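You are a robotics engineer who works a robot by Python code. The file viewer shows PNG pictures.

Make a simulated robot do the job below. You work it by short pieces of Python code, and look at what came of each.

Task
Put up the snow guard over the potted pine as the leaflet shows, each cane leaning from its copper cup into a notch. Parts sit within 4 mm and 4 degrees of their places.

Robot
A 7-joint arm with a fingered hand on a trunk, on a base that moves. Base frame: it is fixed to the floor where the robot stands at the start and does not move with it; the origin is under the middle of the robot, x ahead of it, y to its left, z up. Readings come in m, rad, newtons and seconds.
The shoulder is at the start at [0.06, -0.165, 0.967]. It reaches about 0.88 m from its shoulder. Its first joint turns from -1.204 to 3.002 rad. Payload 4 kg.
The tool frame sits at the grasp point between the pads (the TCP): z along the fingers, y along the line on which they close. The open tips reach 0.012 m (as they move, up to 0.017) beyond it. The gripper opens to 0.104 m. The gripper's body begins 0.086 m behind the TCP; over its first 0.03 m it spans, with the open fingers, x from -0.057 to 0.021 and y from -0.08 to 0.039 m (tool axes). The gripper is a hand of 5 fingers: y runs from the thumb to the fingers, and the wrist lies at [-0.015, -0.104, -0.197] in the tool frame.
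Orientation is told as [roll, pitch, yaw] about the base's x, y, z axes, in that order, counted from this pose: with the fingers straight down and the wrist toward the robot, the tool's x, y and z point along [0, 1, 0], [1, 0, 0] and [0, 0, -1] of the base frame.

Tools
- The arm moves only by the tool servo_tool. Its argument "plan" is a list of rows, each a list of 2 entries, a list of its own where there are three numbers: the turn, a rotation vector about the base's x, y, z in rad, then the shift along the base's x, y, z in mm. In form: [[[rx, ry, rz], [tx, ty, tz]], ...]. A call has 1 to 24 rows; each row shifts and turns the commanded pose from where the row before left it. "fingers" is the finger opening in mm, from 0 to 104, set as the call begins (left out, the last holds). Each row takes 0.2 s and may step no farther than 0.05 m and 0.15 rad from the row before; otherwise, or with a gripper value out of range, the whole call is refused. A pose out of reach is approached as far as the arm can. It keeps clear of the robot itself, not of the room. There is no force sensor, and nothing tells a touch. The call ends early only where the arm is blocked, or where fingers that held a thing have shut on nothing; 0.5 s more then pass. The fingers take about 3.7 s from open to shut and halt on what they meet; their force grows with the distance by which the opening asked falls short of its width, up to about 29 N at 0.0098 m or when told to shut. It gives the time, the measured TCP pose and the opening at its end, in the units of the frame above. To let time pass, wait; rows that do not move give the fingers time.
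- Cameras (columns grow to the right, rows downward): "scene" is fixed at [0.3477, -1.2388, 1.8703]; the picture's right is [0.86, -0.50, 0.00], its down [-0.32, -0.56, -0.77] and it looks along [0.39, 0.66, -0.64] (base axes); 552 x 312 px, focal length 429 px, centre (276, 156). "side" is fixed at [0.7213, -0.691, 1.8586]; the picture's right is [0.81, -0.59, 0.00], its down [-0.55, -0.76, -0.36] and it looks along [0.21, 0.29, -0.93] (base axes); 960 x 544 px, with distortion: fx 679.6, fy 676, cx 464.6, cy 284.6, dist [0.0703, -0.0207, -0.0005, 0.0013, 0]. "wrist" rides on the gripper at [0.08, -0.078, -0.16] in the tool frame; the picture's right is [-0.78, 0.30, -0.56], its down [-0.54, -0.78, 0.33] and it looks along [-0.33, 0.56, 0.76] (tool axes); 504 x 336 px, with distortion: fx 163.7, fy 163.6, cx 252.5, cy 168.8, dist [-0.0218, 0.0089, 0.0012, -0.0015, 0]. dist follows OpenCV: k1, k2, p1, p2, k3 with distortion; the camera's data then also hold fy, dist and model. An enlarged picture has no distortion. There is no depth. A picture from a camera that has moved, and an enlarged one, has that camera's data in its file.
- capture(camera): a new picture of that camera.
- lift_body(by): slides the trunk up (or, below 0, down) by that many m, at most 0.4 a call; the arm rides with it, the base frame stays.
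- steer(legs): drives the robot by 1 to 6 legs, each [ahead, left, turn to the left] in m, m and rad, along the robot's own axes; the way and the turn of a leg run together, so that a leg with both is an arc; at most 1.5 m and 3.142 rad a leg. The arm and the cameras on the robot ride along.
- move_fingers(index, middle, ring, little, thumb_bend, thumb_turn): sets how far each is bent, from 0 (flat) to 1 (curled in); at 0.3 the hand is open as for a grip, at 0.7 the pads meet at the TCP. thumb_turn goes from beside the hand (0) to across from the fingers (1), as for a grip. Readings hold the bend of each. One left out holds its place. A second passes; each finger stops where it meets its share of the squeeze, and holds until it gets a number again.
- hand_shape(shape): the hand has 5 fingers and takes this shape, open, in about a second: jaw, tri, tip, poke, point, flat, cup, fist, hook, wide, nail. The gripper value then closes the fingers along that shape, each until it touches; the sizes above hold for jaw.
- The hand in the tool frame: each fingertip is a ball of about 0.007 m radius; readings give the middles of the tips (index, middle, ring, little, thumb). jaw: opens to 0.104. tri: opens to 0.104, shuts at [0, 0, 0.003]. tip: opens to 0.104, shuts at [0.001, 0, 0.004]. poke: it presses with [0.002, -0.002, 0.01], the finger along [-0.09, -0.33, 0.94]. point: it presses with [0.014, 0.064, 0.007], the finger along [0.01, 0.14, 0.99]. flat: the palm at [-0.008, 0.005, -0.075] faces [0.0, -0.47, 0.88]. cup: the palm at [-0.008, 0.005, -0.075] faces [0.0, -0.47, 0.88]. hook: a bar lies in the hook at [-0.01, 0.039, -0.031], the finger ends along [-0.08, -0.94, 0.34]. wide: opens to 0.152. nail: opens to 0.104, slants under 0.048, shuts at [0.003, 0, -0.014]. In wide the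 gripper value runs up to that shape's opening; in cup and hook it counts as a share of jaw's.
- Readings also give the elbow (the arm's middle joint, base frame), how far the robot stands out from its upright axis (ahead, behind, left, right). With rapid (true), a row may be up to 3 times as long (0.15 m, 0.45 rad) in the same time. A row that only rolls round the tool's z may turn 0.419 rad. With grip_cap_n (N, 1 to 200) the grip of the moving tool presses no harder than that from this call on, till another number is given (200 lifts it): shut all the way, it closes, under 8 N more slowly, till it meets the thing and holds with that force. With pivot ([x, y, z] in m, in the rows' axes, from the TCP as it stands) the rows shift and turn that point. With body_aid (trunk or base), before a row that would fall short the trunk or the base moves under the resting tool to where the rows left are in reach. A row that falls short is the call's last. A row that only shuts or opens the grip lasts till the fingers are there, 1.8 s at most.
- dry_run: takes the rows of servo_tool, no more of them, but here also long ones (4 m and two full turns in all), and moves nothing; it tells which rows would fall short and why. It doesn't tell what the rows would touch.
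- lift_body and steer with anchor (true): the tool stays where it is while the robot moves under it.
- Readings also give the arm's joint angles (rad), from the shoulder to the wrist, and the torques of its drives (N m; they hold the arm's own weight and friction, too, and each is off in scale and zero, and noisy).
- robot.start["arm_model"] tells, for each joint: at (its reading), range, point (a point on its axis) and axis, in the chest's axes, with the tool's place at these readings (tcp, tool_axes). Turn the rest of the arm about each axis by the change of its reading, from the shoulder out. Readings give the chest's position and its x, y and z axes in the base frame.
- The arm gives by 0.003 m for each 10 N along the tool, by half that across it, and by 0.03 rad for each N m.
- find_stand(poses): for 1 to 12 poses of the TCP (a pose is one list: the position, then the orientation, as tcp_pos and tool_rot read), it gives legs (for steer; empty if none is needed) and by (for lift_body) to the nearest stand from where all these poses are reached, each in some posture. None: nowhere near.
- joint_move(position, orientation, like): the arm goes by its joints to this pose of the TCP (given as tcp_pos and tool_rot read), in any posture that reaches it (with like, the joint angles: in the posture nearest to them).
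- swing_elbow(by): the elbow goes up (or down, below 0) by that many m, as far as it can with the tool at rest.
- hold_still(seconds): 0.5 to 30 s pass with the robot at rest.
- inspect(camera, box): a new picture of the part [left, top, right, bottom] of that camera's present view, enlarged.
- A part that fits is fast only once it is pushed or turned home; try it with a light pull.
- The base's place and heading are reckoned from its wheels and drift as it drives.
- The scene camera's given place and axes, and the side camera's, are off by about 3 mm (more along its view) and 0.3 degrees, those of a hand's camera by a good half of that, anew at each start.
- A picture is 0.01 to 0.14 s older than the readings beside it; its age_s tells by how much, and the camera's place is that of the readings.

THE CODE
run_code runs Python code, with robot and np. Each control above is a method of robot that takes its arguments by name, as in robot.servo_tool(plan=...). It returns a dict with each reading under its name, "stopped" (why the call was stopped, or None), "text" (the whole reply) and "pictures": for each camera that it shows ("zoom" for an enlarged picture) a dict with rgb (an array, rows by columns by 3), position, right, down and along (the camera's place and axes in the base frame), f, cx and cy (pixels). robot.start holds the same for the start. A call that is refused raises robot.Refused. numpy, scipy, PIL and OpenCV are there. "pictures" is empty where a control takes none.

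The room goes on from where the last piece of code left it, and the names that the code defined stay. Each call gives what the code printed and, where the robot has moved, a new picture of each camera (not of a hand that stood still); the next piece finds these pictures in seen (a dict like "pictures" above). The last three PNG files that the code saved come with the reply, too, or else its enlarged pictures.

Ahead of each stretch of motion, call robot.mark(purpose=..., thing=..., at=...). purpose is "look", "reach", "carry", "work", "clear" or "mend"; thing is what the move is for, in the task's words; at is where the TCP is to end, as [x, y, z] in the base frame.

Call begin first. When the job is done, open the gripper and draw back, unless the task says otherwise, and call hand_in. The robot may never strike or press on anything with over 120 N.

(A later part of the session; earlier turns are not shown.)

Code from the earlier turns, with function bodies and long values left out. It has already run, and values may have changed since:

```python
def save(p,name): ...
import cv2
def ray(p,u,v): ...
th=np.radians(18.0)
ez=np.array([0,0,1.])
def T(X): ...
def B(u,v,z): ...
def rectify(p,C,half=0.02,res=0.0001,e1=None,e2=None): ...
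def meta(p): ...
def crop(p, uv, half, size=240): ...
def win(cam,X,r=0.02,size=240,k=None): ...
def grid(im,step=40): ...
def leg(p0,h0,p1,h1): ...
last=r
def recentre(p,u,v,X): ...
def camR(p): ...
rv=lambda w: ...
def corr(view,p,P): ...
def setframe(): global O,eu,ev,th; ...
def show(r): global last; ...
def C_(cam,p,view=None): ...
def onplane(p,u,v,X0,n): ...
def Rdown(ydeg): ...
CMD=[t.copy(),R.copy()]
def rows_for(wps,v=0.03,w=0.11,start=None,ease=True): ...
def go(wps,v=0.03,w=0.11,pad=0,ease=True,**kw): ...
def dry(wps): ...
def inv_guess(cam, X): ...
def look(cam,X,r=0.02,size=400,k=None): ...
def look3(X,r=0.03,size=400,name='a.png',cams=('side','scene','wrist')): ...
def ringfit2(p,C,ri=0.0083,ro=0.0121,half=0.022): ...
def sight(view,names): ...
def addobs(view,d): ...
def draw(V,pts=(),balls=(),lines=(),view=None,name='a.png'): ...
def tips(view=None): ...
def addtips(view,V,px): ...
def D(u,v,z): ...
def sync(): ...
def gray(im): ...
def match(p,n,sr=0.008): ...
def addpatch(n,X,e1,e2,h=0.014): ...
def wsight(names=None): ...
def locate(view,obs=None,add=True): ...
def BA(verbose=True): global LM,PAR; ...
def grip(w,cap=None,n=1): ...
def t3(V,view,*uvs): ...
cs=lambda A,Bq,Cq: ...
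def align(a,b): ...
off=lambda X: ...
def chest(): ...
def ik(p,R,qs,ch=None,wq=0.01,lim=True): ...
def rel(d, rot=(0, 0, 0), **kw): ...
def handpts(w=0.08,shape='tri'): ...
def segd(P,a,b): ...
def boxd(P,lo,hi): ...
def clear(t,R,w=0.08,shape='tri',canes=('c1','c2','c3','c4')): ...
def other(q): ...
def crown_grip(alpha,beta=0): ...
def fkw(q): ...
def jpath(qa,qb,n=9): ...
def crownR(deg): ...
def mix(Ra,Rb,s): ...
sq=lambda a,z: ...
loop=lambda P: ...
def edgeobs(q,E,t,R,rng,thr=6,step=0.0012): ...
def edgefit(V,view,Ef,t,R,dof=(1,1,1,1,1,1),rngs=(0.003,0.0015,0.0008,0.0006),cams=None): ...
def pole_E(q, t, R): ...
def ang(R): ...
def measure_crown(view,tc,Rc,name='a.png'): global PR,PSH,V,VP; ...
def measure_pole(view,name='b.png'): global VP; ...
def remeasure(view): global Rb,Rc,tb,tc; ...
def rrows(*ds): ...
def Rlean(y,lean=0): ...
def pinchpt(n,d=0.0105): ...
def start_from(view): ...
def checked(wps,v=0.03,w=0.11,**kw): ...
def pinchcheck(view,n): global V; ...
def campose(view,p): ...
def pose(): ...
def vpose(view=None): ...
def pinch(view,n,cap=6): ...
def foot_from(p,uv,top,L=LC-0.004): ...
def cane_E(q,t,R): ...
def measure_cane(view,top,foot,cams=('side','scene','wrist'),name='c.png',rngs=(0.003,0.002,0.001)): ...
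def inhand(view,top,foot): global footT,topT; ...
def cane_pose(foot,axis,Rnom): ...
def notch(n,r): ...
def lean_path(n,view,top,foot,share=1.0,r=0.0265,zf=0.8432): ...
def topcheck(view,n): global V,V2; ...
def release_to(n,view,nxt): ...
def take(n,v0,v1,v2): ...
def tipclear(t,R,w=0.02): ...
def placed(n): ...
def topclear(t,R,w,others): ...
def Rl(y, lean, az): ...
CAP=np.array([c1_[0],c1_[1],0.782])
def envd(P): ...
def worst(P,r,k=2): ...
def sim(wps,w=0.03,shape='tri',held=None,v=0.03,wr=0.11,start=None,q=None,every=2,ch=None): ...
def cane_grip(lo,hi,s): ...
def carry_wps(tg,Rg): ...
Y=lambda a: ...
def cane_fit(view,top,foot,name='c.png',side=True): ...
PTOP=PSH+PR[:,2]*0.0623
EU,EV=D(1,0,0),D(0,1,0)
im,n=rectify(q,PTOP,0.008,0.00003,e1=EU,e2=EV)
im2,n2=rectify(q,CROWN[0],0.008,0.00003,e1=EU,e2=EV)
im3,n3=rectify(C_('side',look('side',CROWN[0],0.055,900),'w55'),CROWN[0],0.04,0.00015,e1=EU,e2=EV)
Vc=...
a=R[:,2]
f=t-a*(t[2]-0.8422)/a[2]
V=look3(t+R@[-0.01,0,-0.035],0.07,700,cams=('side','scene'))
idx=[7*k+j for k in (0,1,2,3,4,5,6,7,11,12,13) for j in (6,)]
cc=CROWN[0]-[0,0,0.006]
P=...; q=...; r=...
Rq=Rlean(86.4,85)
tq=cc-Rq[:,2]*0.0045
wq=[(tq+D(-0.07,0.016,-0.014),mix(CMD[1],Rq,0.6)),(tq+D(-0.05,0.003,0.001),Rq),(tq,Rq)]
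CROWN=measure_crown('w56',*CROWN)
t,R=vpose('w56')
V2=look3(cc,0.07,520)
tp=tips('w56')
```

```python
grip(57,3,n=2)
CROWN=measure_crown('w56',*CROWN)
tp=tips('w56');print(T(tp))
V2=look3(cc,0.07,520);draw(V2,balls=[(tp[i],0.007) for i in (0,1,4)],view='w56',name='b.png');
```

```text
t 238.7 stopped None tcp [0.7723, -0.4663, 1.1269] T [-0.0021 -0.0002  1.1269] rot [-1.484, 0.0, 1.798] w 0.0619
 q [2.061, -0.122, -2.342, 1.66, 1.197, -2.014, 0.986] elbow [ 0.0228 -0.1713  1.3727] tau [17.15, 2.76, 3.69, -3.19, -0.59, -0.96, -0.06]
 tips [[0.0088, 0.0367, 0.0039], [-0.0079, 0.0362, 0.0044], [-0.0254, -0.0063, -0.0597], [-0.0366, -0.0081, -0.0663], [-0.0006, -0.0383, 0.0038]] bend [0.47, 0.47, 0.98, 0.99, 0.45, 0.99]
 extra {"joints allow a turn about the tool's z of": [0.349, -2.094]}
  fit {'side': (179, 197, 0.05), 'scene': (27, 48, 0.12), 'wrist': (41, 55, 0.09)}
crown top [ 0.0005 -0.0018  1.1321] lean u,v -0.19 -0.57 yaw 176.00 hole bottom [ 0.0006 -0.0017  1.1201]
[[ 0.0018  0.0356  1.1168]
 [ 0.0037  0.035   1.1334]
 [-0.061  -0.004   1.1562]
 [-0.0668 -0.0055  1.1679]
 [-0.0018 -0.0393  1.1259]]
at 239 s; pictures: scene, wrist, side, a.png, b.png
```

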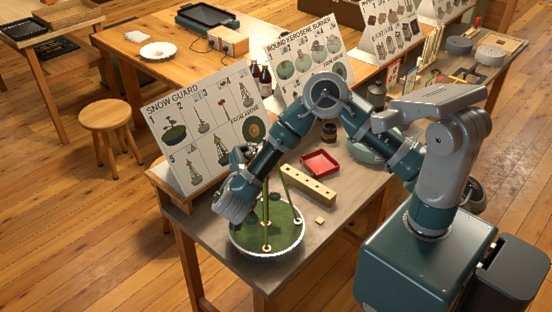

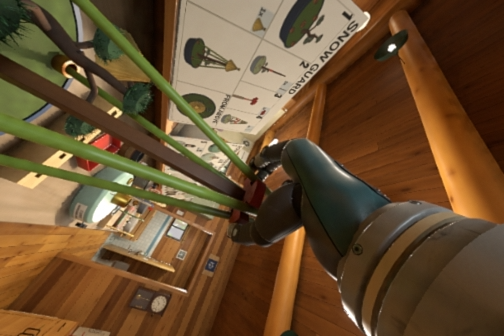

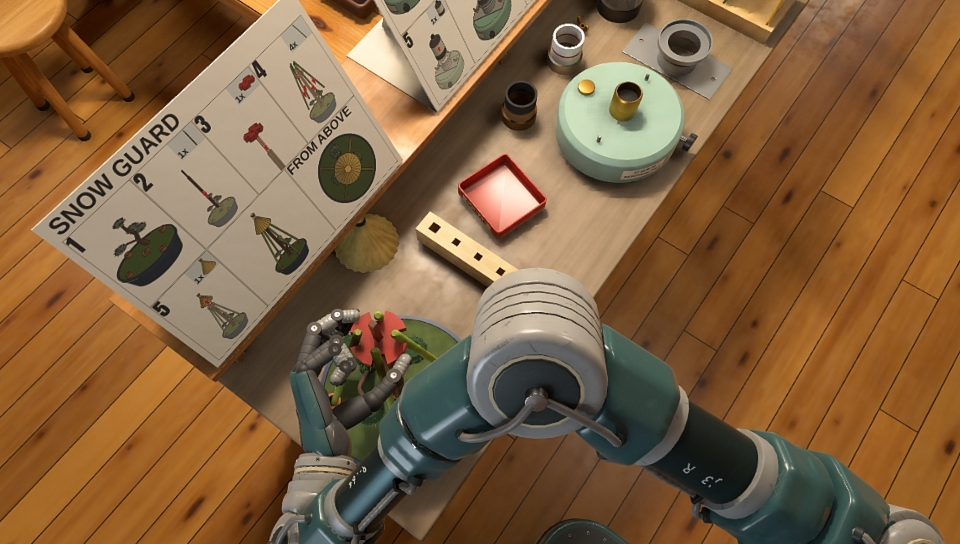

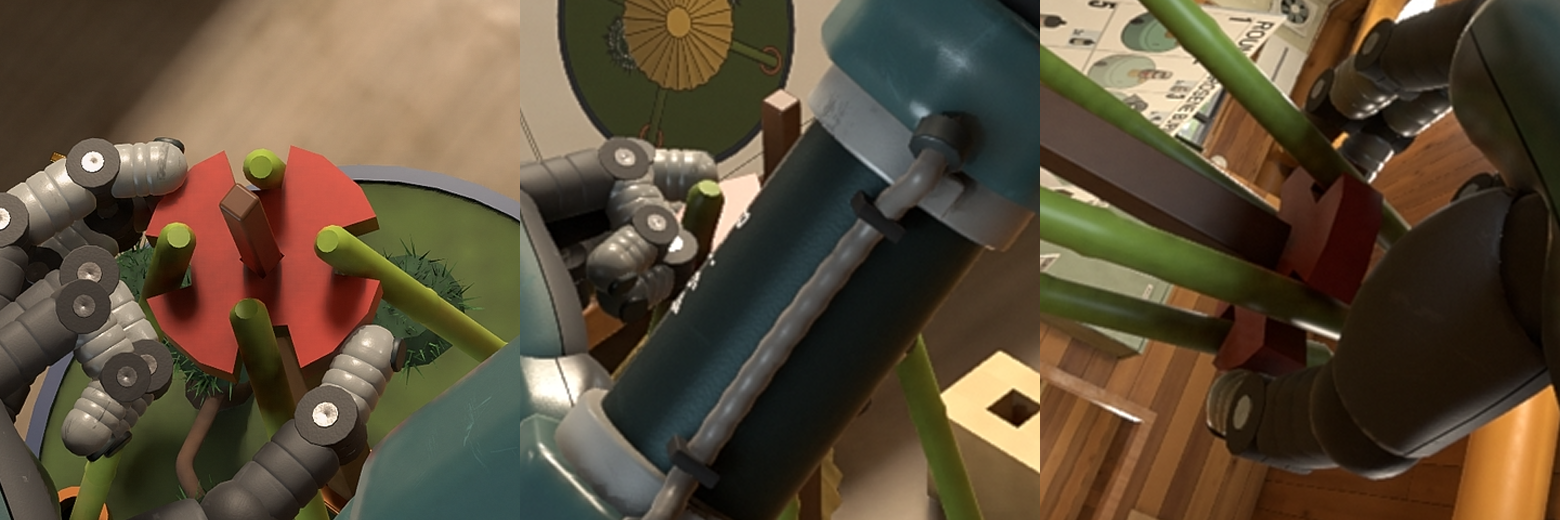

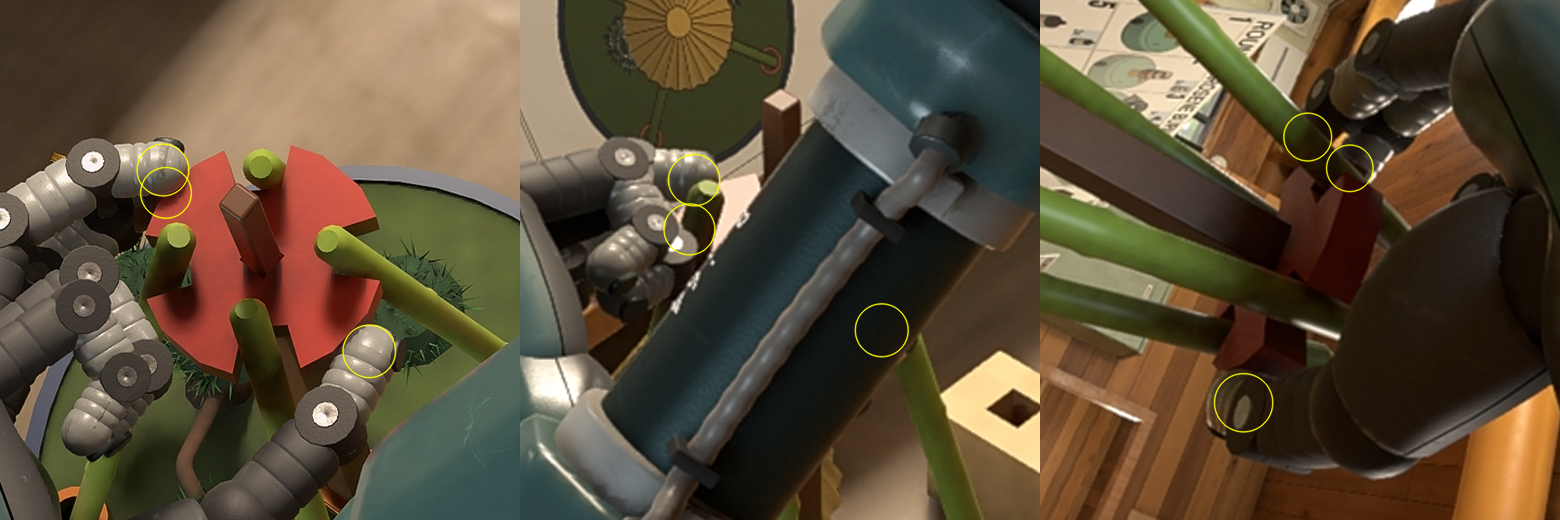

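```python
start_from('w56');c0=CROWN[0]-[0,0,0.006];Rz=rv([0,0,np.radians(4.1)])
tt=c0+D(-0.0004,0.0016,0)+Rz@(CMD[0]-c0)
robot.mark(purpose='mend',thing='crown',at=tt.tolist())
checked([(tt,Rz@CMD[1])],w=0.03)
locate('w57',add=False);CROWN=measure_crown('w57',CROWN[0]+D(-0.0004,0.0016,0),Rz@CROWN[1])
```

```text
t 239.9 stopped None tcp [0.7712, -0.4656, 1.1263] T [-0.0029  0.0008  1.1263] rot [-1.482, 0.003, 1.863] w 0.0618
 q [2.061, -0.093, -2.32, 1.716, 1.136, -2.007, 0.981] elbow [ 0.0328 -0.1713  1.3735] tau [17.4, 3.45, 4.16, -3.11, -0.67, -0.94, -0.06]
 tips [[0.0088, 0.0367, 0.0039], [-0.0079, 0.0362, 0.0044], [-0.0254, -0.0063, -0.0597], [-0.0366, -0.0081, -0.0663], [-0.0006, -0.0383, 0.0038]] bend [0.47, 0.48, 0.98, 0.99, 0.46, 0.99]
 extra {"joints allow a turn about the tool's z of": [0.349, -2.094]}
 err mm [0.8597 0.5657 0.5546] deg [-0.4121  0.0389 -0.4123]
w57 corr mm/mrad [-0.1661 -1.021   0.2888  0.9832 -0.9033  1.5095] {'L00': 0.09, 'L01': 0.1, 'L02': 0.09, 'L03': 0.09, 'L04': 0.04, 'L05': 0.06, 'L06': 0.25, 'L08': 0.06, 'L09': 0.21, 'L10': 0.11, 'L12': 0.13, 'L13': 0.12, 'L14': 0.03, 'BR': 0.31}
  fit {'side': (185, 199, 0.05), 'scene': (32, 65, 0.25), 'wrist': (39, 51, 0.07)}
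crown top [-0.0006 -0.0004  1.1325] lean u,v -0.22 -0.34 yaw -179.96 hole bottom [-0.0005 -0.0003  1.1205]
at 240 s; pictures: scene, wrist, side, a.png
```

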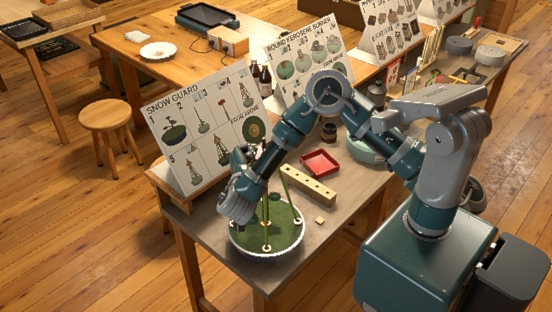

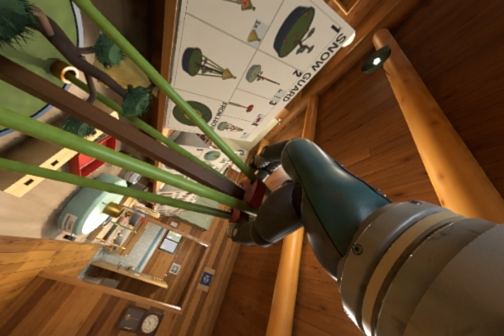

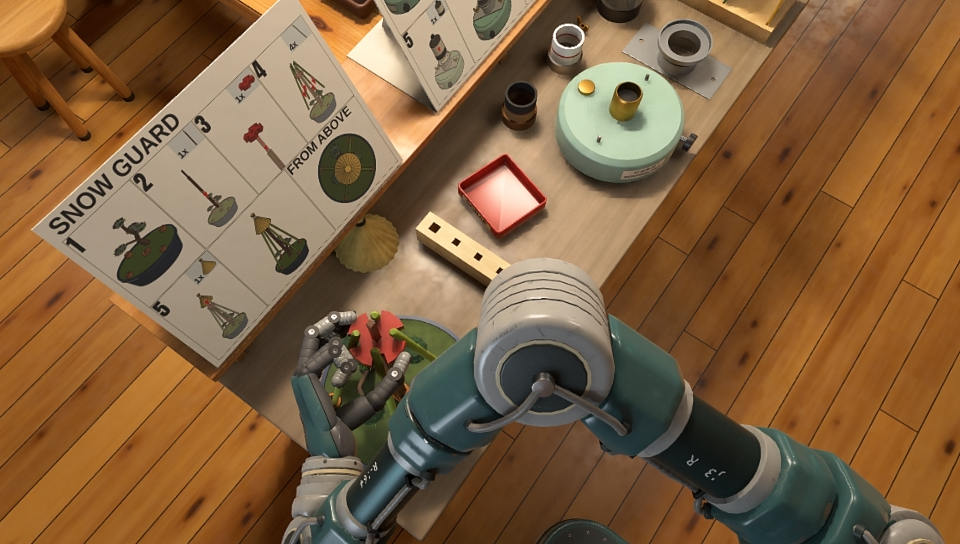

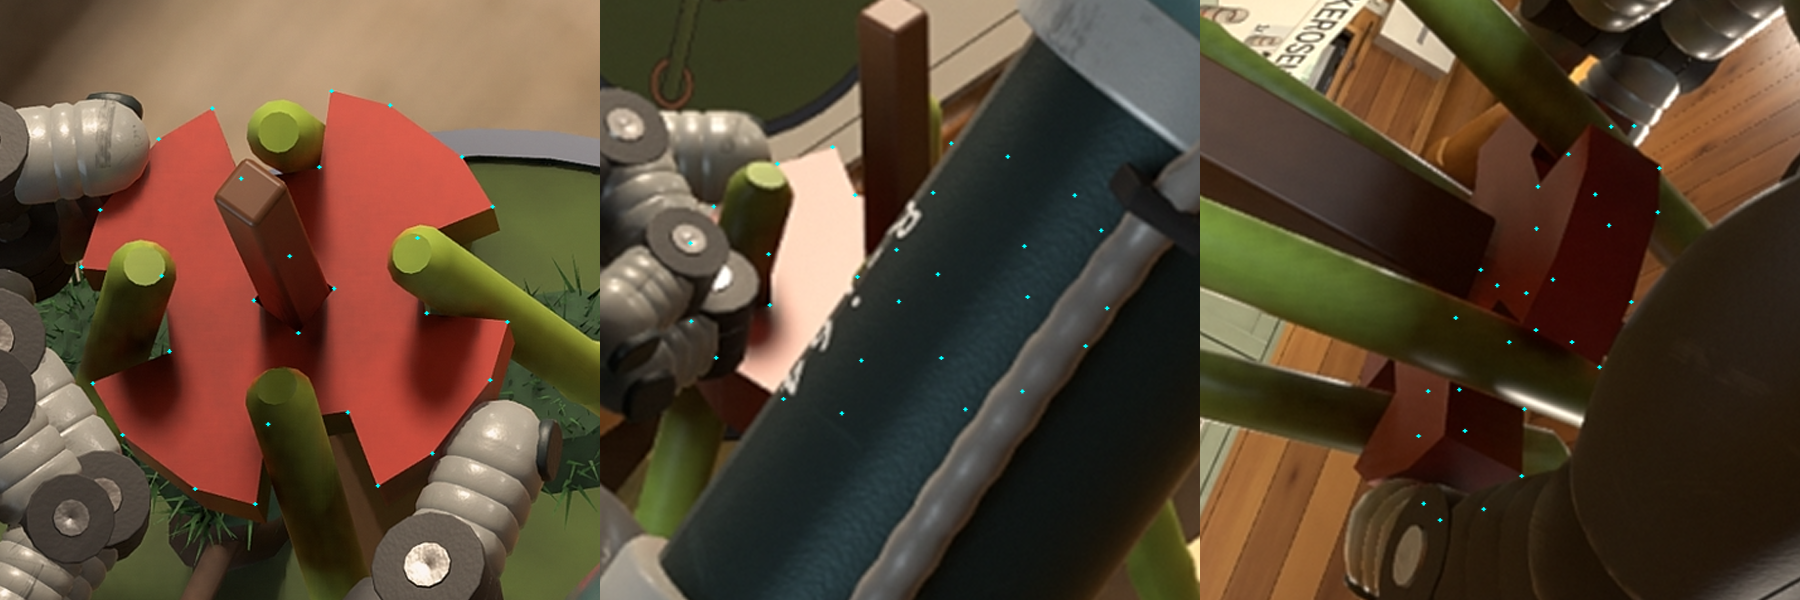

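```python
def handpts(w=0.08,shape='tri'):
    h=w/2+0.007;ix=0.009 if shape=='tri' else 0.001
    pip=(0.038+0.42*h,-0.032-0.12*h);dip=(0.017+0.8*h,-0.005-0.13*h)
    seg=[((0.013,0.026,-0.075),(0.007+ix*0.45,)+pip,.0095),((0.007+ix*0.45,)+pip,(0.003+ix*0.8,)+dip,.0085),((0.003+ix*0.8,)+dip,(ix,h,0.004),.0075)]
    if shape=='tri':seg+=[((-0.009,0.03,-0.073),(-0.009,)+pip,.0095),((-0.009,)+pip,(-0.009,)+dip,.0085),((-0.009,)+dip,(-0.009,h,0.004),.0075)]
    else:seg+=[((-0.009,0.03,-0.073),(-0.01,0.03,-0.03),.01),((-0.009,0.031,-0.031),(-0.009,0.0,-0.032),.009),((-0.009,0.0,-0.032),(-0.009,-0.007,-0.053),.008)]
    seg+=[((-0.03,0.026,-0.075),(-0.028,0.028,-0.034),.01),((-0.028,0.028,-0.034),(-0.026,0.0,-0.036),.009),
     ((-0.047,0.018,-0.08),(-0.044,0.022,-0.042),.01),((-0.044,0.022,-0.042),(-0.04,-0.003,-0.044),.009),
     ((-0.047,0.018,-0.08),(-0.047,-0.04,-0.112),.011),((-0.02,0.024,-0.08),(-0.02,-0.045,-0.118),.015),((0.008,0.02,-0.08),(0.003,-0.045,-0.118),.015),
     ((0.005,-0.04,-0.095),(0.002,-0.028-h*0.45,-0.05),.014),((0.002,-0.028-h*0.45,-0.05),(0,-0.012-h*0.8,-0.017),.0095),((0,-0.012-h*0.8,-0.017),(0,-h,0.003),.0085),
     ((-0.015,-0.07,-0.152),(-0.015,-0.08,-0.165),.042),((-0.015,-0.104,-0.197),(-0.015,-0.104,-0.197),.058),((0.083,-0.082,-0.167),(0.083,-0.082,-0.167),.024)]
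    P=[];r=[]
    for a,b,k in seg:
        for s in np.linspace(0,1,7):P.append(np.array(a)*(1-s)+np.array(b)*s);r.append(k)
    return np.array(P),np.array(r)
envd0=envd;SHV,SHZ=0.207,0.8925
def envd(P):
    o=envd0(P);o['shelf']=boxd(P,(-0.15,SHV,SHZ),(2,0.37,0.914));return o
def Rcap(A,p,roll=0):return Rlean(A-90,p-90)@rv([0,0,np.radians(roll)])
print(T(CAP),rv([0,0,-th])@Rcap(120,12,8))
NK=CAP*[1,1,0]+[0,0,0.866];CAPON=False;P,r=handpts(0.034,'tip')
for A in (115,120,125,130):
  for p in (8,12,16,20):
    for roll in (0,6,10):
        R=Rcap(A,p,roll);t=NK-R@[0,0,0.004];print(A,p,roll,worst(t+P@R.T,r,3))
CAPON=True
```

```text
[0.178  0.2221 0.782 ] [[ 0.0176  0.8721 -0.4891]
 [ 0.2479  0.4701  0.8471]
 [ 0.9686 -0.1361 -0.2079]]
115 8 0 [('rack', (-6, 10)), ('pot', (-2, 17)), ('shelf', (4, 0))]
115 8 6 [('rack', (-3, 10)), ('pot', (3, 17)), ('shelf', (8, 0))]
115 8 10 [('rack', (-1, 10)), ('pot', (7, 17)), ('shelf', (11, 0))]
115 12 0 [('rack', (0, 10)), ('shelf', (1, 0)), ('pot', (5, 17))]
115 12 6 [('rack', (0, 10)), ('shelf', (5, 0)), ('pot', (11, 17))]
115 12 10 [('rack', (1, 10)), ('shelf', (8, 0)), ('pot', (17, 17))]
115 16 0 [('shelf', (-3, 0)), ('rack', (5, 8)), ('pot', (14, 17))]
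115 16 6 [('shelf', (2, 0)), ('rack', (5, 10)), ('pot', (21, 17))]
115 16 10 [('shelf', (5, 0)), ('rack', (6, 10)), ('pot', (27, 17))]
115 20 0 [('shelf', (-6, 0)), ('rack', (10, 8)), ('pot', (24, 17))]
115 20 6 [('shelf', (-1, 0)), ('rack', (10, 8)), ('leaf', (31, 0))]
115 20 10 [('shelf', (2, 0)), ('rack', (11, 8)), ('leaf', (30, 0))]
120 8 0 [('rack', (-7, 10)), ('shelf', (2, 0)), ('pot', (16, 17))]
120 8 6 [('rack', (-8, 10)), ('shelf', (7, 0)), ('pot', (19, 17))]
120 8 10 [('rack', (-7, 10)), ('shelf', (10, 0)), ('pot', (22, 17))]
120 12 0 [('rack', (-1, 10)), ('shelf', (-1, 0)), ('pot', (21, 17))]
120 12 6 [('rack', (-2, 10)), ('shelf', (4, 0)), ('pot', (26, 17))]
120 12 10 [('rack', (-2, 10)), ('shelf', (6, 0)), ('pot', (30, 17))]
120 16 0 [('shelf', (-4, 0)), ('rack', (5, 8)), ('leaf', (27, 0))]
120 16 6 [('shelf', (0, 0)), ('rack', (4, 8)), ('pot', (34, 17))]
120 16 10 [('shelf', (3, 0)), ('rack', (4, 8)), ('pot', (38, 17))]
120 20 0 [('shelf', (-6, 0)), ('rack', (11, 8)), ('leaf', (20, 0))]
120 20 6 [('shelf', (-3, 0)), ('rack', (9, 8)), ('leaf', (26, 0))]
120 20 10 [('shelf', (-1, 0)), ('rack', (8, 8)), ('leaf', (26, 0))]
125 8 0 [('rack', (-6, 10)), ('shelf', (1, 0)), ('pot', (34, 17))]
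125 8 6 [('rack', (-8, 10)), ('shelf', (5, 0)), ('table', (35, 8))]
125 8 10 [('rack', (-9, 10)), ('shelf', (8, 0)), ('table', (34, 8))]
125 12 0 [('shelf', (-3, 0)), ('rack', (0, 10)), ('pot', (39, 17))]
125 12 6 [('rack', (-2, 10)), ('shelf', (1, 0)), ('table', (39, 8))]
125 12 10 [('rack', (-3, 10)), ('shelf', (4, 0)), ('table', (37, 8))]
125 16 0 [('shelf', (-6, 0)), ('rack', (6, 10)), ('leaf', (22, 0))]
125 16 6 [('shelf', (-2, 0)), ('rack', (4, 8)), ('table', (42, 8))]
125 16 10 [('shelf', (1, 0)), ('rack', (3, 8)), ('table', (41, 8))]
125 20 0 [('shelf', (-10, 0)), ('rack', (12, 8)), ('leaf', (15, 0))]
125 20 6 [('shelf', (-6, 0)), ('rack', (9, 8)), ('leaf', (22, 0))]
125 20 10 [('shelf', (-3, 0)), ('rack', (8, 8)), ('leaf', (21, 0))]
130 8 0 [('rack', (-6, 10)), ('shelf', (0, 0)), ('table', (37, 8))]
130 8 6 [('rack', (-7, 10)), ('shelf', (3, 0)), ('table', (35, 8))]
130 8 10 [('rack', (-7, 10)), ('shelf', (6, 0)), ('table', (34, 8))]
130 12 0 [('shelf', (-4, 0)), ('rack', (1, 10)), ('table', (41, 8))]
130 12 6 [('rack', (-1, 10)), ('shelf', (-1, 0)), ('table', (39, 8))]
130 12 10 [('rack', (-3, 10)), ('shelf', (2, 0)), ('table', (37, 8))]
130 16 0 [('shelf', (-7, 0)), ('rack', (7, 10)), ('leaf', (18, 0))]
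130 16 6 [('shelf', (-5, 0)), ('rack', (5, 10)), ('table', (42, 8))]
130 16 10 [('shelf', (-2, 0)), ('rack', (4, 10)), ('table', (41, 8))]
130 20 0 [('shelf', (-10, 0)), ('leaf', (11, 0)), ('rack', (13, 10))]
130 20 6 [('shelf', (-8, 0)), ('rack', (11, 10)), ('leaf', (17, 0))]
130 20 10 [('shelf', (-6, 0)), ('rack', (10, 8)), ('leaf', (16, 0))]
at 240 s; pictures: none, as the robot has not moved
```

```python
CAPON=False;P,r=handpts(0.032,'tip');res=[]
for A in range(96,122,2):
  for p in range(12,36,2):
    for roll in (0,5,10,15,20):
        R=Rcap(A,p,roll);t=NK-R@[0,0,0.004];o=envd(t+P@R.T);m={k:(d-r).min()*1000 for k,d in o.items()}
        sc_=min(m['shelf'],m['rack'],m['pot']-8,m['tree']-8,m['BR']-15,m['FR']-15)
        res.append((sc_,A,p,roll,{k:round(v) for k,v in m.items() if v<35}))
CAPON=True
for roll in (0,5,10,15,20):
    for x in sorted([x for x in res if x[3]==roll],key=lambda x:-x[0])[:4]:print(round(x[0],1),*x[1:])
V=look3(NK,0.05,520)
```

```text
-0.5 116 12 0 {'pot': 8, 'rack': 0, 'shelf': 0}
-0.5 118 12 0 {'pot': 15, 'rack': -1, 'shelf': 0}
-0.6 120 12 0 {'pot': 21, 'rack': -1, 'shelf': -1}
-0.8 112 16 0 {'tree': 28, 'pot': 7, 'rack': 7, 'shelf': -1, 'leaf': 34}
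3.0 114 14 5 {'tree': 35, 'pot': 13, 'rack': 3, 'shelf': 3}
2.9 110 16 5 {'tree': 18, 'pot': 11, 'rack': 9, 'shelf': 3}
2.7 112 16 5 {'tree': 26, 'pot': 14, 'rack': 7, 'shelf': 3}
2.1 110 18 5 {'tree': 18, 'pot': 17, 'rack': 11, 'shelf': 2, 'leaf': 35}
7.5 110 16 10 {'tree': 17, 'pot': 19, 'rack': 11, 'shelf': 7}
6.4 112 14 10 {'tree': 26, 'pot': 16, 'rack': 6, 'shelf': 8}
6.3 112 16 10 {'tree': 25, 'pot': 22, 'rack': 8, 'shelf': 6}
6.0 110 18 10 {'tree': 17, 'pot': 25, 'rack': 13, 'shelf': 6}
8.7 112 14 15 {'tree': 25, 'pot': 24, 'rack': 9, 'shelf': 9}
8.4 110 14 15 {'tree': 18, 'pot': 21, 'rack': 12, 'shelf': 8}
8.4 114 16 15 {'tree': 32, 'pot': 33, 'rack': 9, 'shelf': 8}
8.2 112 16 15 {'tree': 25, 'pot': 30, 'rack': 11, 'shelf': 8}
7.1 114 12 20 {'tree': 34, 'pot': 30, 'rack': 9, 'shelf': 7}
6.8 116 14 20 {'rack': 7, 'shelf': 7}
6.8 112 12 20 {'tree': 27, 'pot': 26, 'rack': 12, 'shelf': 7}
6.6 118 16 20 {'rack': 7, 'shelf': 7}
at 240 s; pictures: a.png
```

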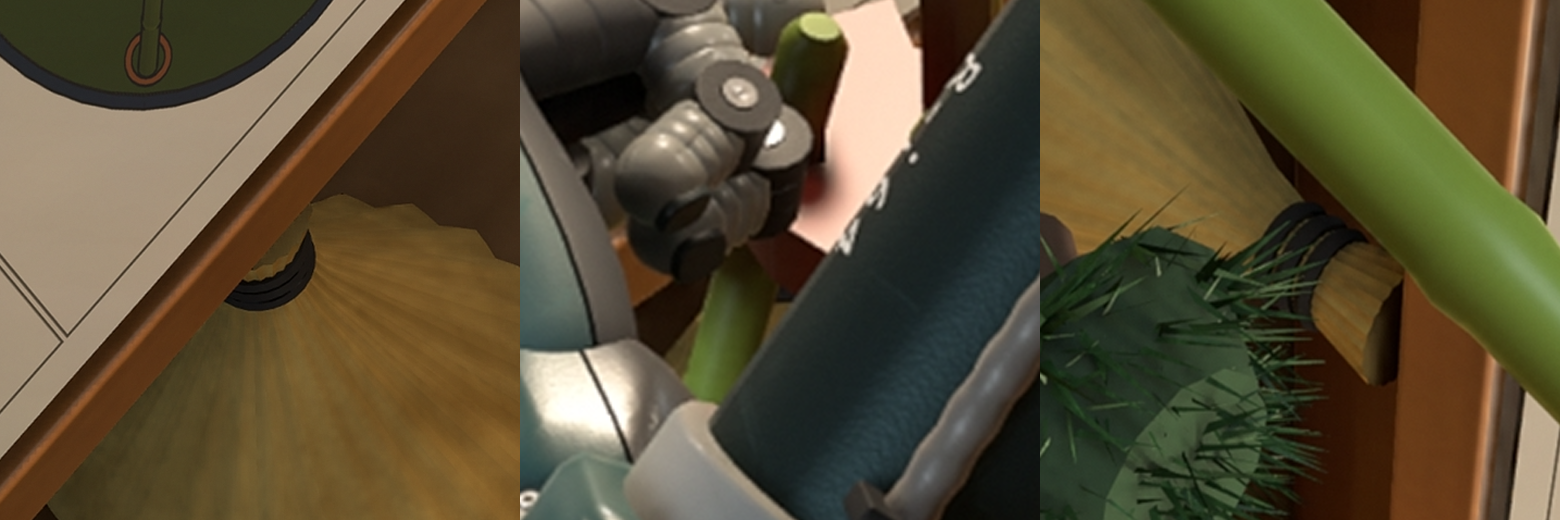

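```python
def vz_line(q,uv):
    o,d=ray(q,*uv);return np.array([T(o)[1],o[2]]),np.array([d@EV,d[2]])
def vz_meet(*L):
    A_=[];b_=[]
    for o,d in L:
        n=np.array([-d[1],d[0]])/np.linalg.norm(d);A_.append(n);b_.append(n@o)
    x=np.linalg.lstsq(np.array(A_),np.array(b_),rcond=None)[0];return x,(np.array(A_)@x-b_)*1000
qs,qw=C_('side',V['side'],'w57'),C_('wrist',V['wrist'],'w57')
print('lower edge',vz_meet(vz_line(qs,(310,204)),vz_line(qs,(130,396)),vz_line(qw,(1401-1040,300)),vz_line(qw,(1393-1040,480))))
print('upper edge',vz_meet(vz_line(qs,(270,201)),vz_line(qw,(1492-1040,440))))
V=look3(NK+[0,0,0.008],0.028,780,cams=('side','wrist'))
```

```text
lower edge (array([0.2114, 0.8924]), array([ 0.8177, -0.8199,  0.2118, -0.2093]))
upper edge (array([0.2078, 0.9132]), array([0., 0.]))
at 240 s; pictures: a.png
```

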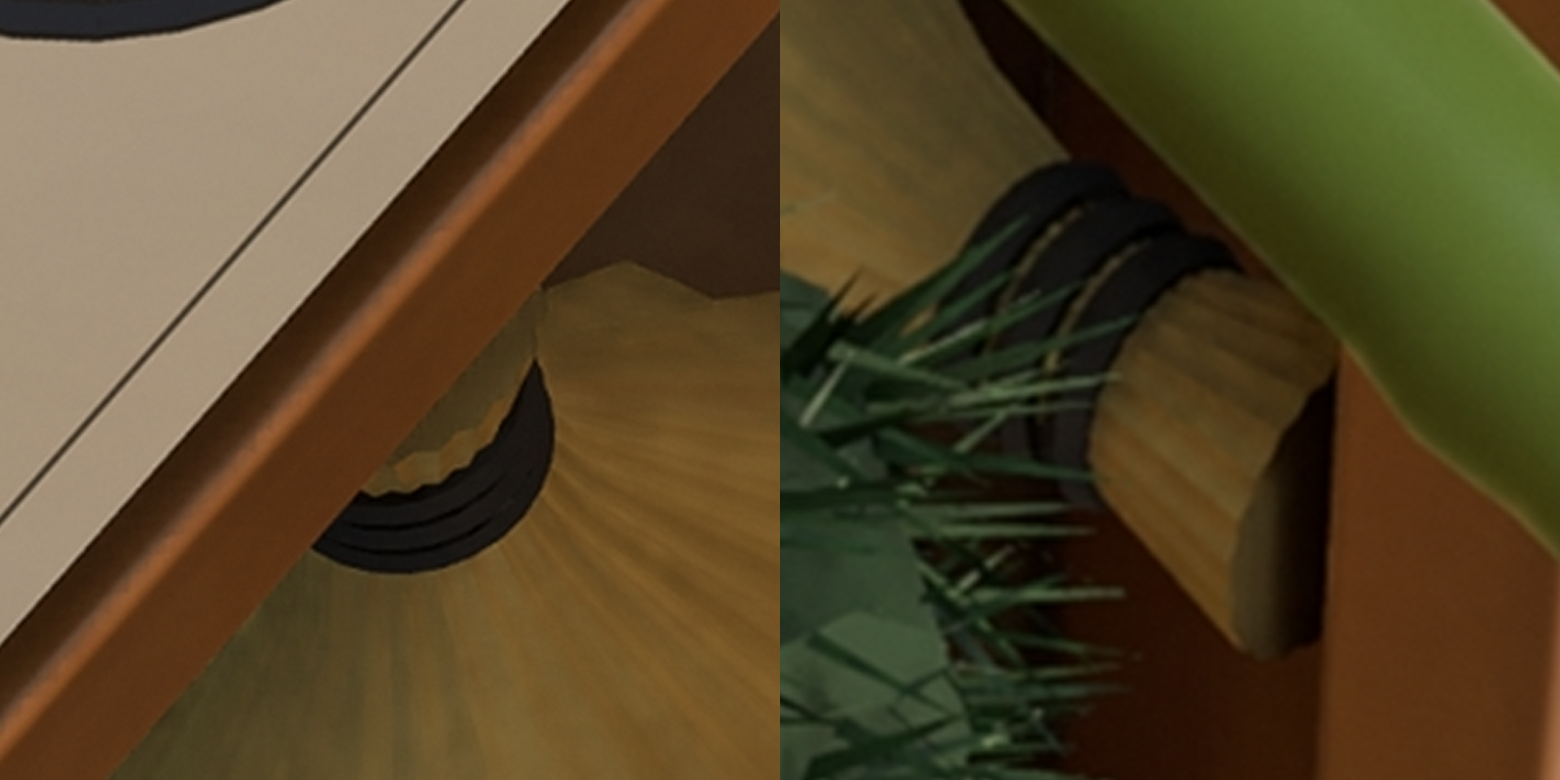

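```python
def rings(c,R,prof):
    L=[]
    for h,r_ in prof:
        a=np.linspace(0,2*np.pi,37);Pp=c+np.c_[r_*np.cos(a),r_*np.sin(a),0*a+h]@R.T;L+=list(zip(Pp[:-1:2],Pp[1::2]))
    return L
PROF=[(0,0.057),(0.080,0.0105),(0.088,0.0105),(0.104,0.013)]
draw(V,lines=rings(CAP,np.eye(3),PROF),view='w57');
V2=look3(CAP+[0,0,0.04],0.08,700,cams=('side','wrist'),name='b.png');draw(V2,lines=rings(CAP,np.eye(3),PROF),view='w57',name='b.png');
```

```text
at 240 s; pictures: a.png, b.png
```

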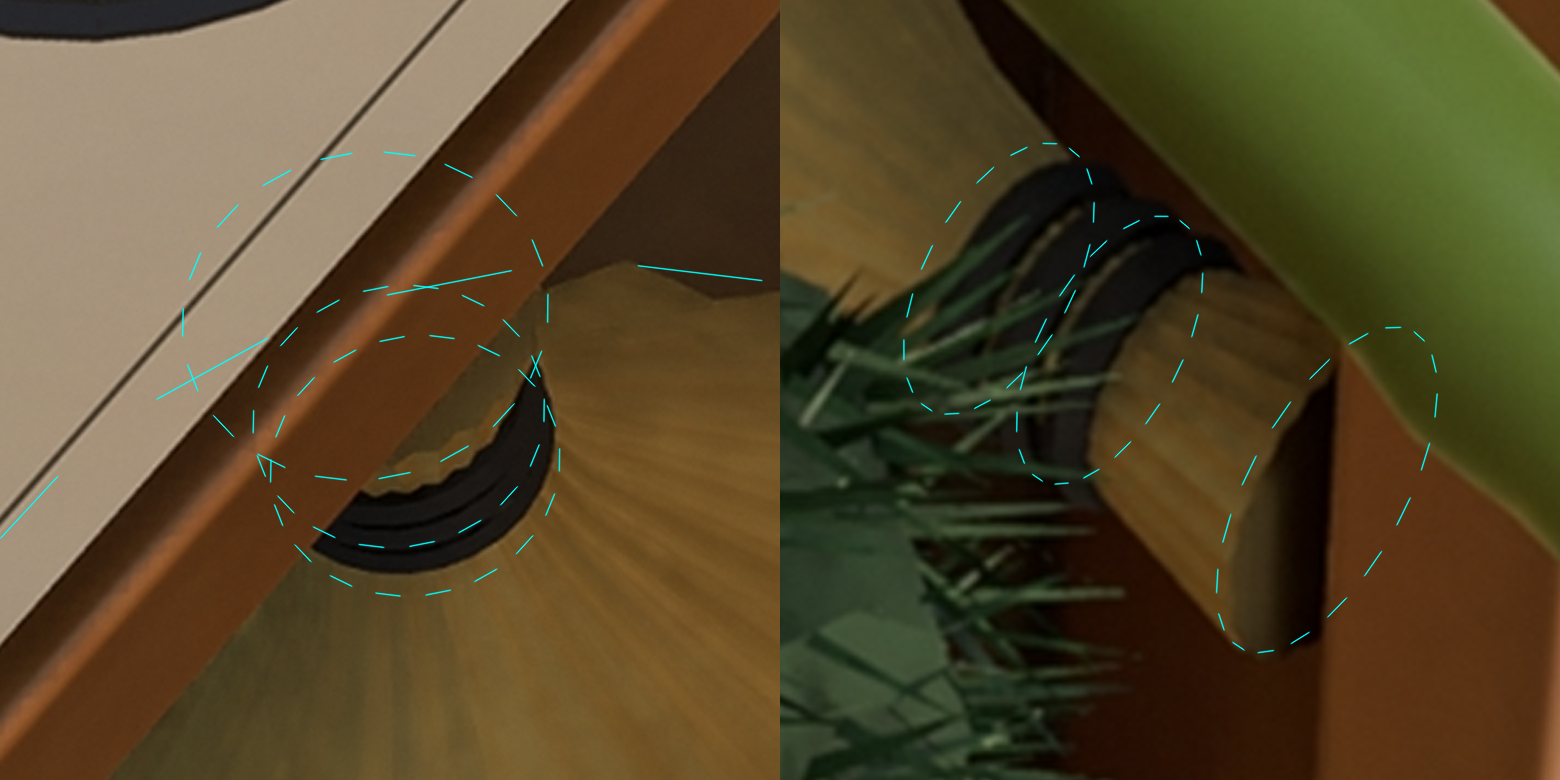

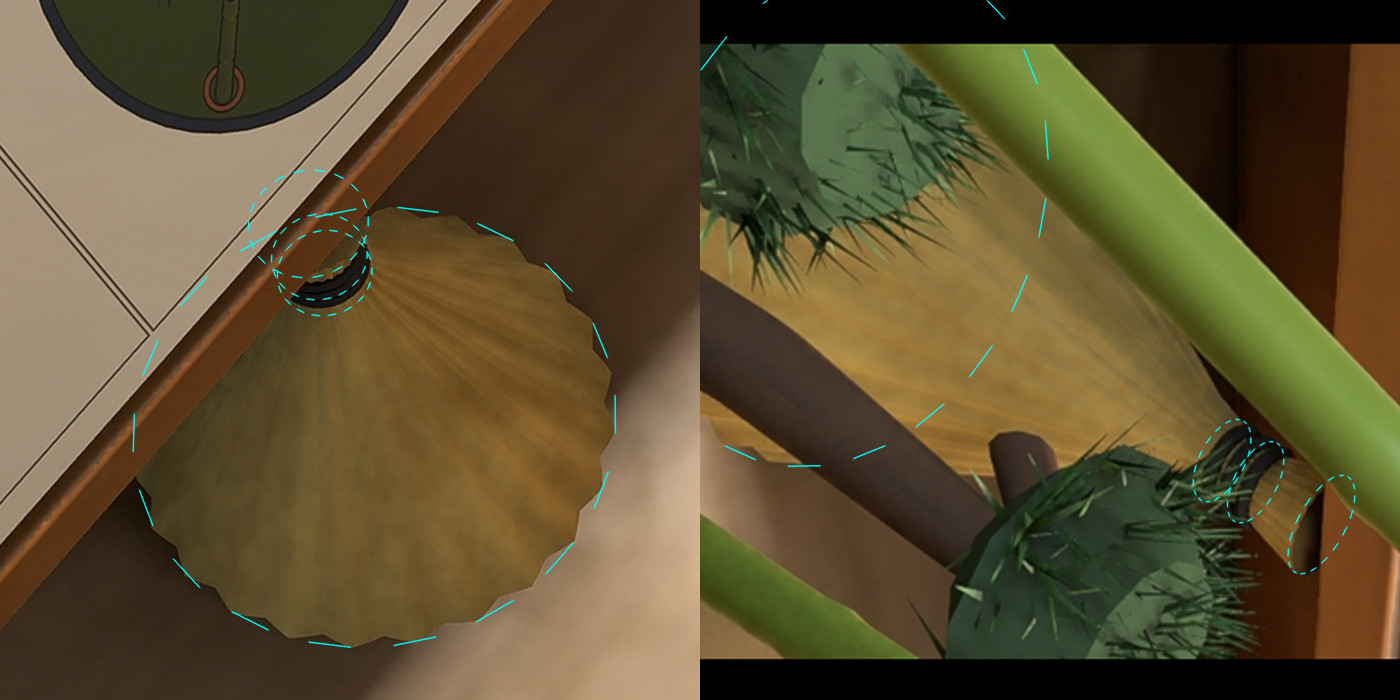

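```python
PROF=[(0,0.057),(0.083,0.0105),(0.090,0.0105),(0.105,0.0125)];SHV=0.210
NK=CAP*[1,1,0]+[0,0,0.868];Rk=Rcap(111,16,9);tk=NK-Rk@[0,0,0.004];tpre=tk-Rk[:,2]*0.045
start_from('w57');p0,R0_=CMD[0].copy(),CMD[1].copy()
wU=[(p0+D(-0.008,0,0.03),R0_),(p0+D(-0.005,0.005,0.085),Rlean(88,75)),(B(0.025,0.03,1.235),Rlean(82,50))]
wC=[(B(0.11,0.09,1.20),Rlean(68,0)),(B(0.19,0.14,1.07),Rlean(45,-42)),(B(0.205,0.17,0.94),Rcap(115,24,8)),(tpre,Rk)]
q1=sim(wU,w=0.08,v=0.02,every=2);print()
q2=sim(wC,w=0.032,shape='tip',start=wU[-1],q=q1,every=2);print()
CAPON=False;q3=sim([(tk,Rk)],w=0.032,shape='tip',start=wC[-1],q=q2,v=0.008,every=1);CAPON=True
dry(wU+wC+[(tk,Rk)])
```

```text
0 [-0.005  0.     1.126] [ 2.06 -0.09 -2.32  1.72  1.13 -2.    0.98]  [('crown', (5, 15)), ('BL', (10, 7))] | 
2 [-0.011  0.     1.144] [ 2.1  -0.09 -2.3   1.71  1.15 -2.01  0.95]  [('crown', (8, 2)), ('FL', (19, 15))] | 
4 [-0.012  0.002  1.184] [ 2.18 -0.04 -2.22  1.71  1.19 -1.99  0.89]  [('pole', (29, 15)), ('BL', (31, 2))] | 
6 [-0.009  0.006  1.214] [ 2.23  0.04 -2.15  1.67  1.24 -1.96  0.86]  [('pole', (39, 15)), ('FL', (56, 15))] | 
8 [0.004 0.016 1.229] [ 2.25  0.14 -2.08  1.63  1.28 -1.9   0.88]  [('pole', (43, 15)), ('FR', (67, 15))] | 
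10 [0.021 0.027 1.235] [ 2.26  0.24 -2.03  1.61  1.31 -1.85  0.9 ]  [('pole', (46, 15)), ('FR', (70, 15))] | 
11 [0.025 0.03  1.235] [ 2.25  0.26 -2.03  1.6   1.32 -1.83  0.9 ]  [('pole', (46, 15)), ('FR', (71, 15))] | 

0 [0.025 0.03  1.235] [ 2.25  0.26 -2.03  1.6   1.32 -1.83  0.9 ]  [('pole', (46, 15)), ('BR', (71, 15))] | 
2 [0.035 0.037 1.234] [ 2.25  0.32 -2.01  1.59  1.32 -1.79  0.94]  [('pole', (50, 15)), ('BR', (72, 15))] | 
4 [0.055 0.052 1.23 ] [ 2.23  0.43 -1.97  1.58  1.34 -1.71  1.01]  [('pole', (60, 15)), ('BR', (74, 15))] | 
6 [0.075 0.066 1.221] [ 2.2   0.55 -1.93  1.58  1.35 -1.61  1.07]  [('pole', (75, 15)), ('BR', (80, 15))] | 
8 [0.095 0.08  1.209] [ 2.16  0.67 -1.89  1.58  1.36 -1.49  1.14]  [('pole', (91, 14)), ('BR', (91, 15))] | 
10 [0.116 0.094 1.196] [ 2.12  0.79 -1.87  1.59  1.36 -1.36  1.22]  [('crown', (105, 15)), ('BR', (105, 15))] | 
12 [0.14  0.107 1.171] [ 2.05  0.9  -1.86  1.65  1.28 -1.22  1.37]  [('crown', (118, 15)), ('BR', (122, 14))] | 
14 [0.164 0.12  1.135] [ 1.96  1.01 -1.87  1.69  1.17 -1.04  1.56]  [('crown', (135, 13)), ('BR', (139, 14))] | 
16 [0.183 0.132 1.095] [ 1.84  1.09 -1.87  1.71  1.01 -0.85  1.8 ]  [('leaf', (141, 1)), ('crown', (150, 13))] | 
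18 [0.193 0.145 1.055] [ 1.68  1.11 -1.84  1.71  0.74 -0.73  2.15]  [('leaf', (113, 2)), ('crown', (135, 17))] | 
20 [0.199 0.157 1.012] [ 1.47  1.09 -1.76  1.68  0.4  -0.73  2.58]  [('leaf', (83, 2)), ('shelf', (95, 2))] | 
22 [0.204 0.167 0.964] [ 1.26  1.02 -1.67  1.61  0.1  -0.78  2.98]  [('shelf', (48, 2)), ('leaf', (52, 2))] | 
24 [0.202 0.174 0.911] [ 0.74  0.86 -1.08  1.48 -0.21 -0.79  3.  ]  [('shelf', (17, 2)), ('leaf', (21, 2))] | 
26 [0.195 0.178 0.882] [ 0.55  0.7  -0.82  1.38 -0.41 -0.73  3.  ]  [('rack', (12, 8)), ('shelf', (18, 2))] | 

0 [0.195 0.178 0.882] [ 0.55  0.7  -0.82  1.38 -0.41 -0.73  3.  ]  [('rack', (12, 8)), ('shelf', (18, 2))] | 
1 [0.194 0.18  0.881] [ 0.55  0.69 -0.82  1.37 -0.41 -0.73  3.  ]  [('rack', (12, 8)), ('shelf', (16, 2))] | 
2 [0.192 0.185 0.879] [ 0.56  0.68 -0.83  1.35 -0.42 -0.72  3.  ]  [('rack', (11, 8)), ('shelf', (14, 2))] | 
3 [0.19  0.192 0.877] [ 0.58  0.66 -0.83  1.32 -0.42 -0.71  3.  ]  [('rack', (11, 8)), ('shelf', (11, 1))] | 
4 [0.187 0.198 0.875] [ 0.59  0.64 -0.83  1.28 -0.43 -0.7   3.  ]  [('shelf', (9, 1)), ('rack', (11, 8))] | 
5 [0.185 0.205 0.873] [ 0.61  0.62 -0.83  1.25 -0.44 -0.69  3.  ]  [('shelf', (8, 1)), ('rack', (11, 8))] | 
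6 [0.182 0.212 0.871] [ 0.62  0.6  -0.83  1.21 -0.45 -0.67  3.  ]  [('shelf', (7, 1)), ('rack', (11, 10))] | 
7 [0.18  0.216 0.87 ] [ 0.63  0.58 -0.83  1.19 -0.46 -0.67  3.  ]  [('shelf', (6, 0)), ('rack', (11, 10))] | 
8 [0.179 0.219 0.869] [ 0.64  0.57 -0.83  1.17 -0.46 -0.66  3.  ]  [('shelf', (5, 0)), ('rack', (11, 10))] | 
every row is in reach
fingertips at the last pose, as now bent (base frame): [[0.914, -0.177, 0.871], [0.914, -0.183, 0.855], [0.918, -0.261, 0.863], [0.92, -0.27, 0.854], [0.853, -0.224, 0.874]]
at 240 s; pictures: scene, wrist, side
```

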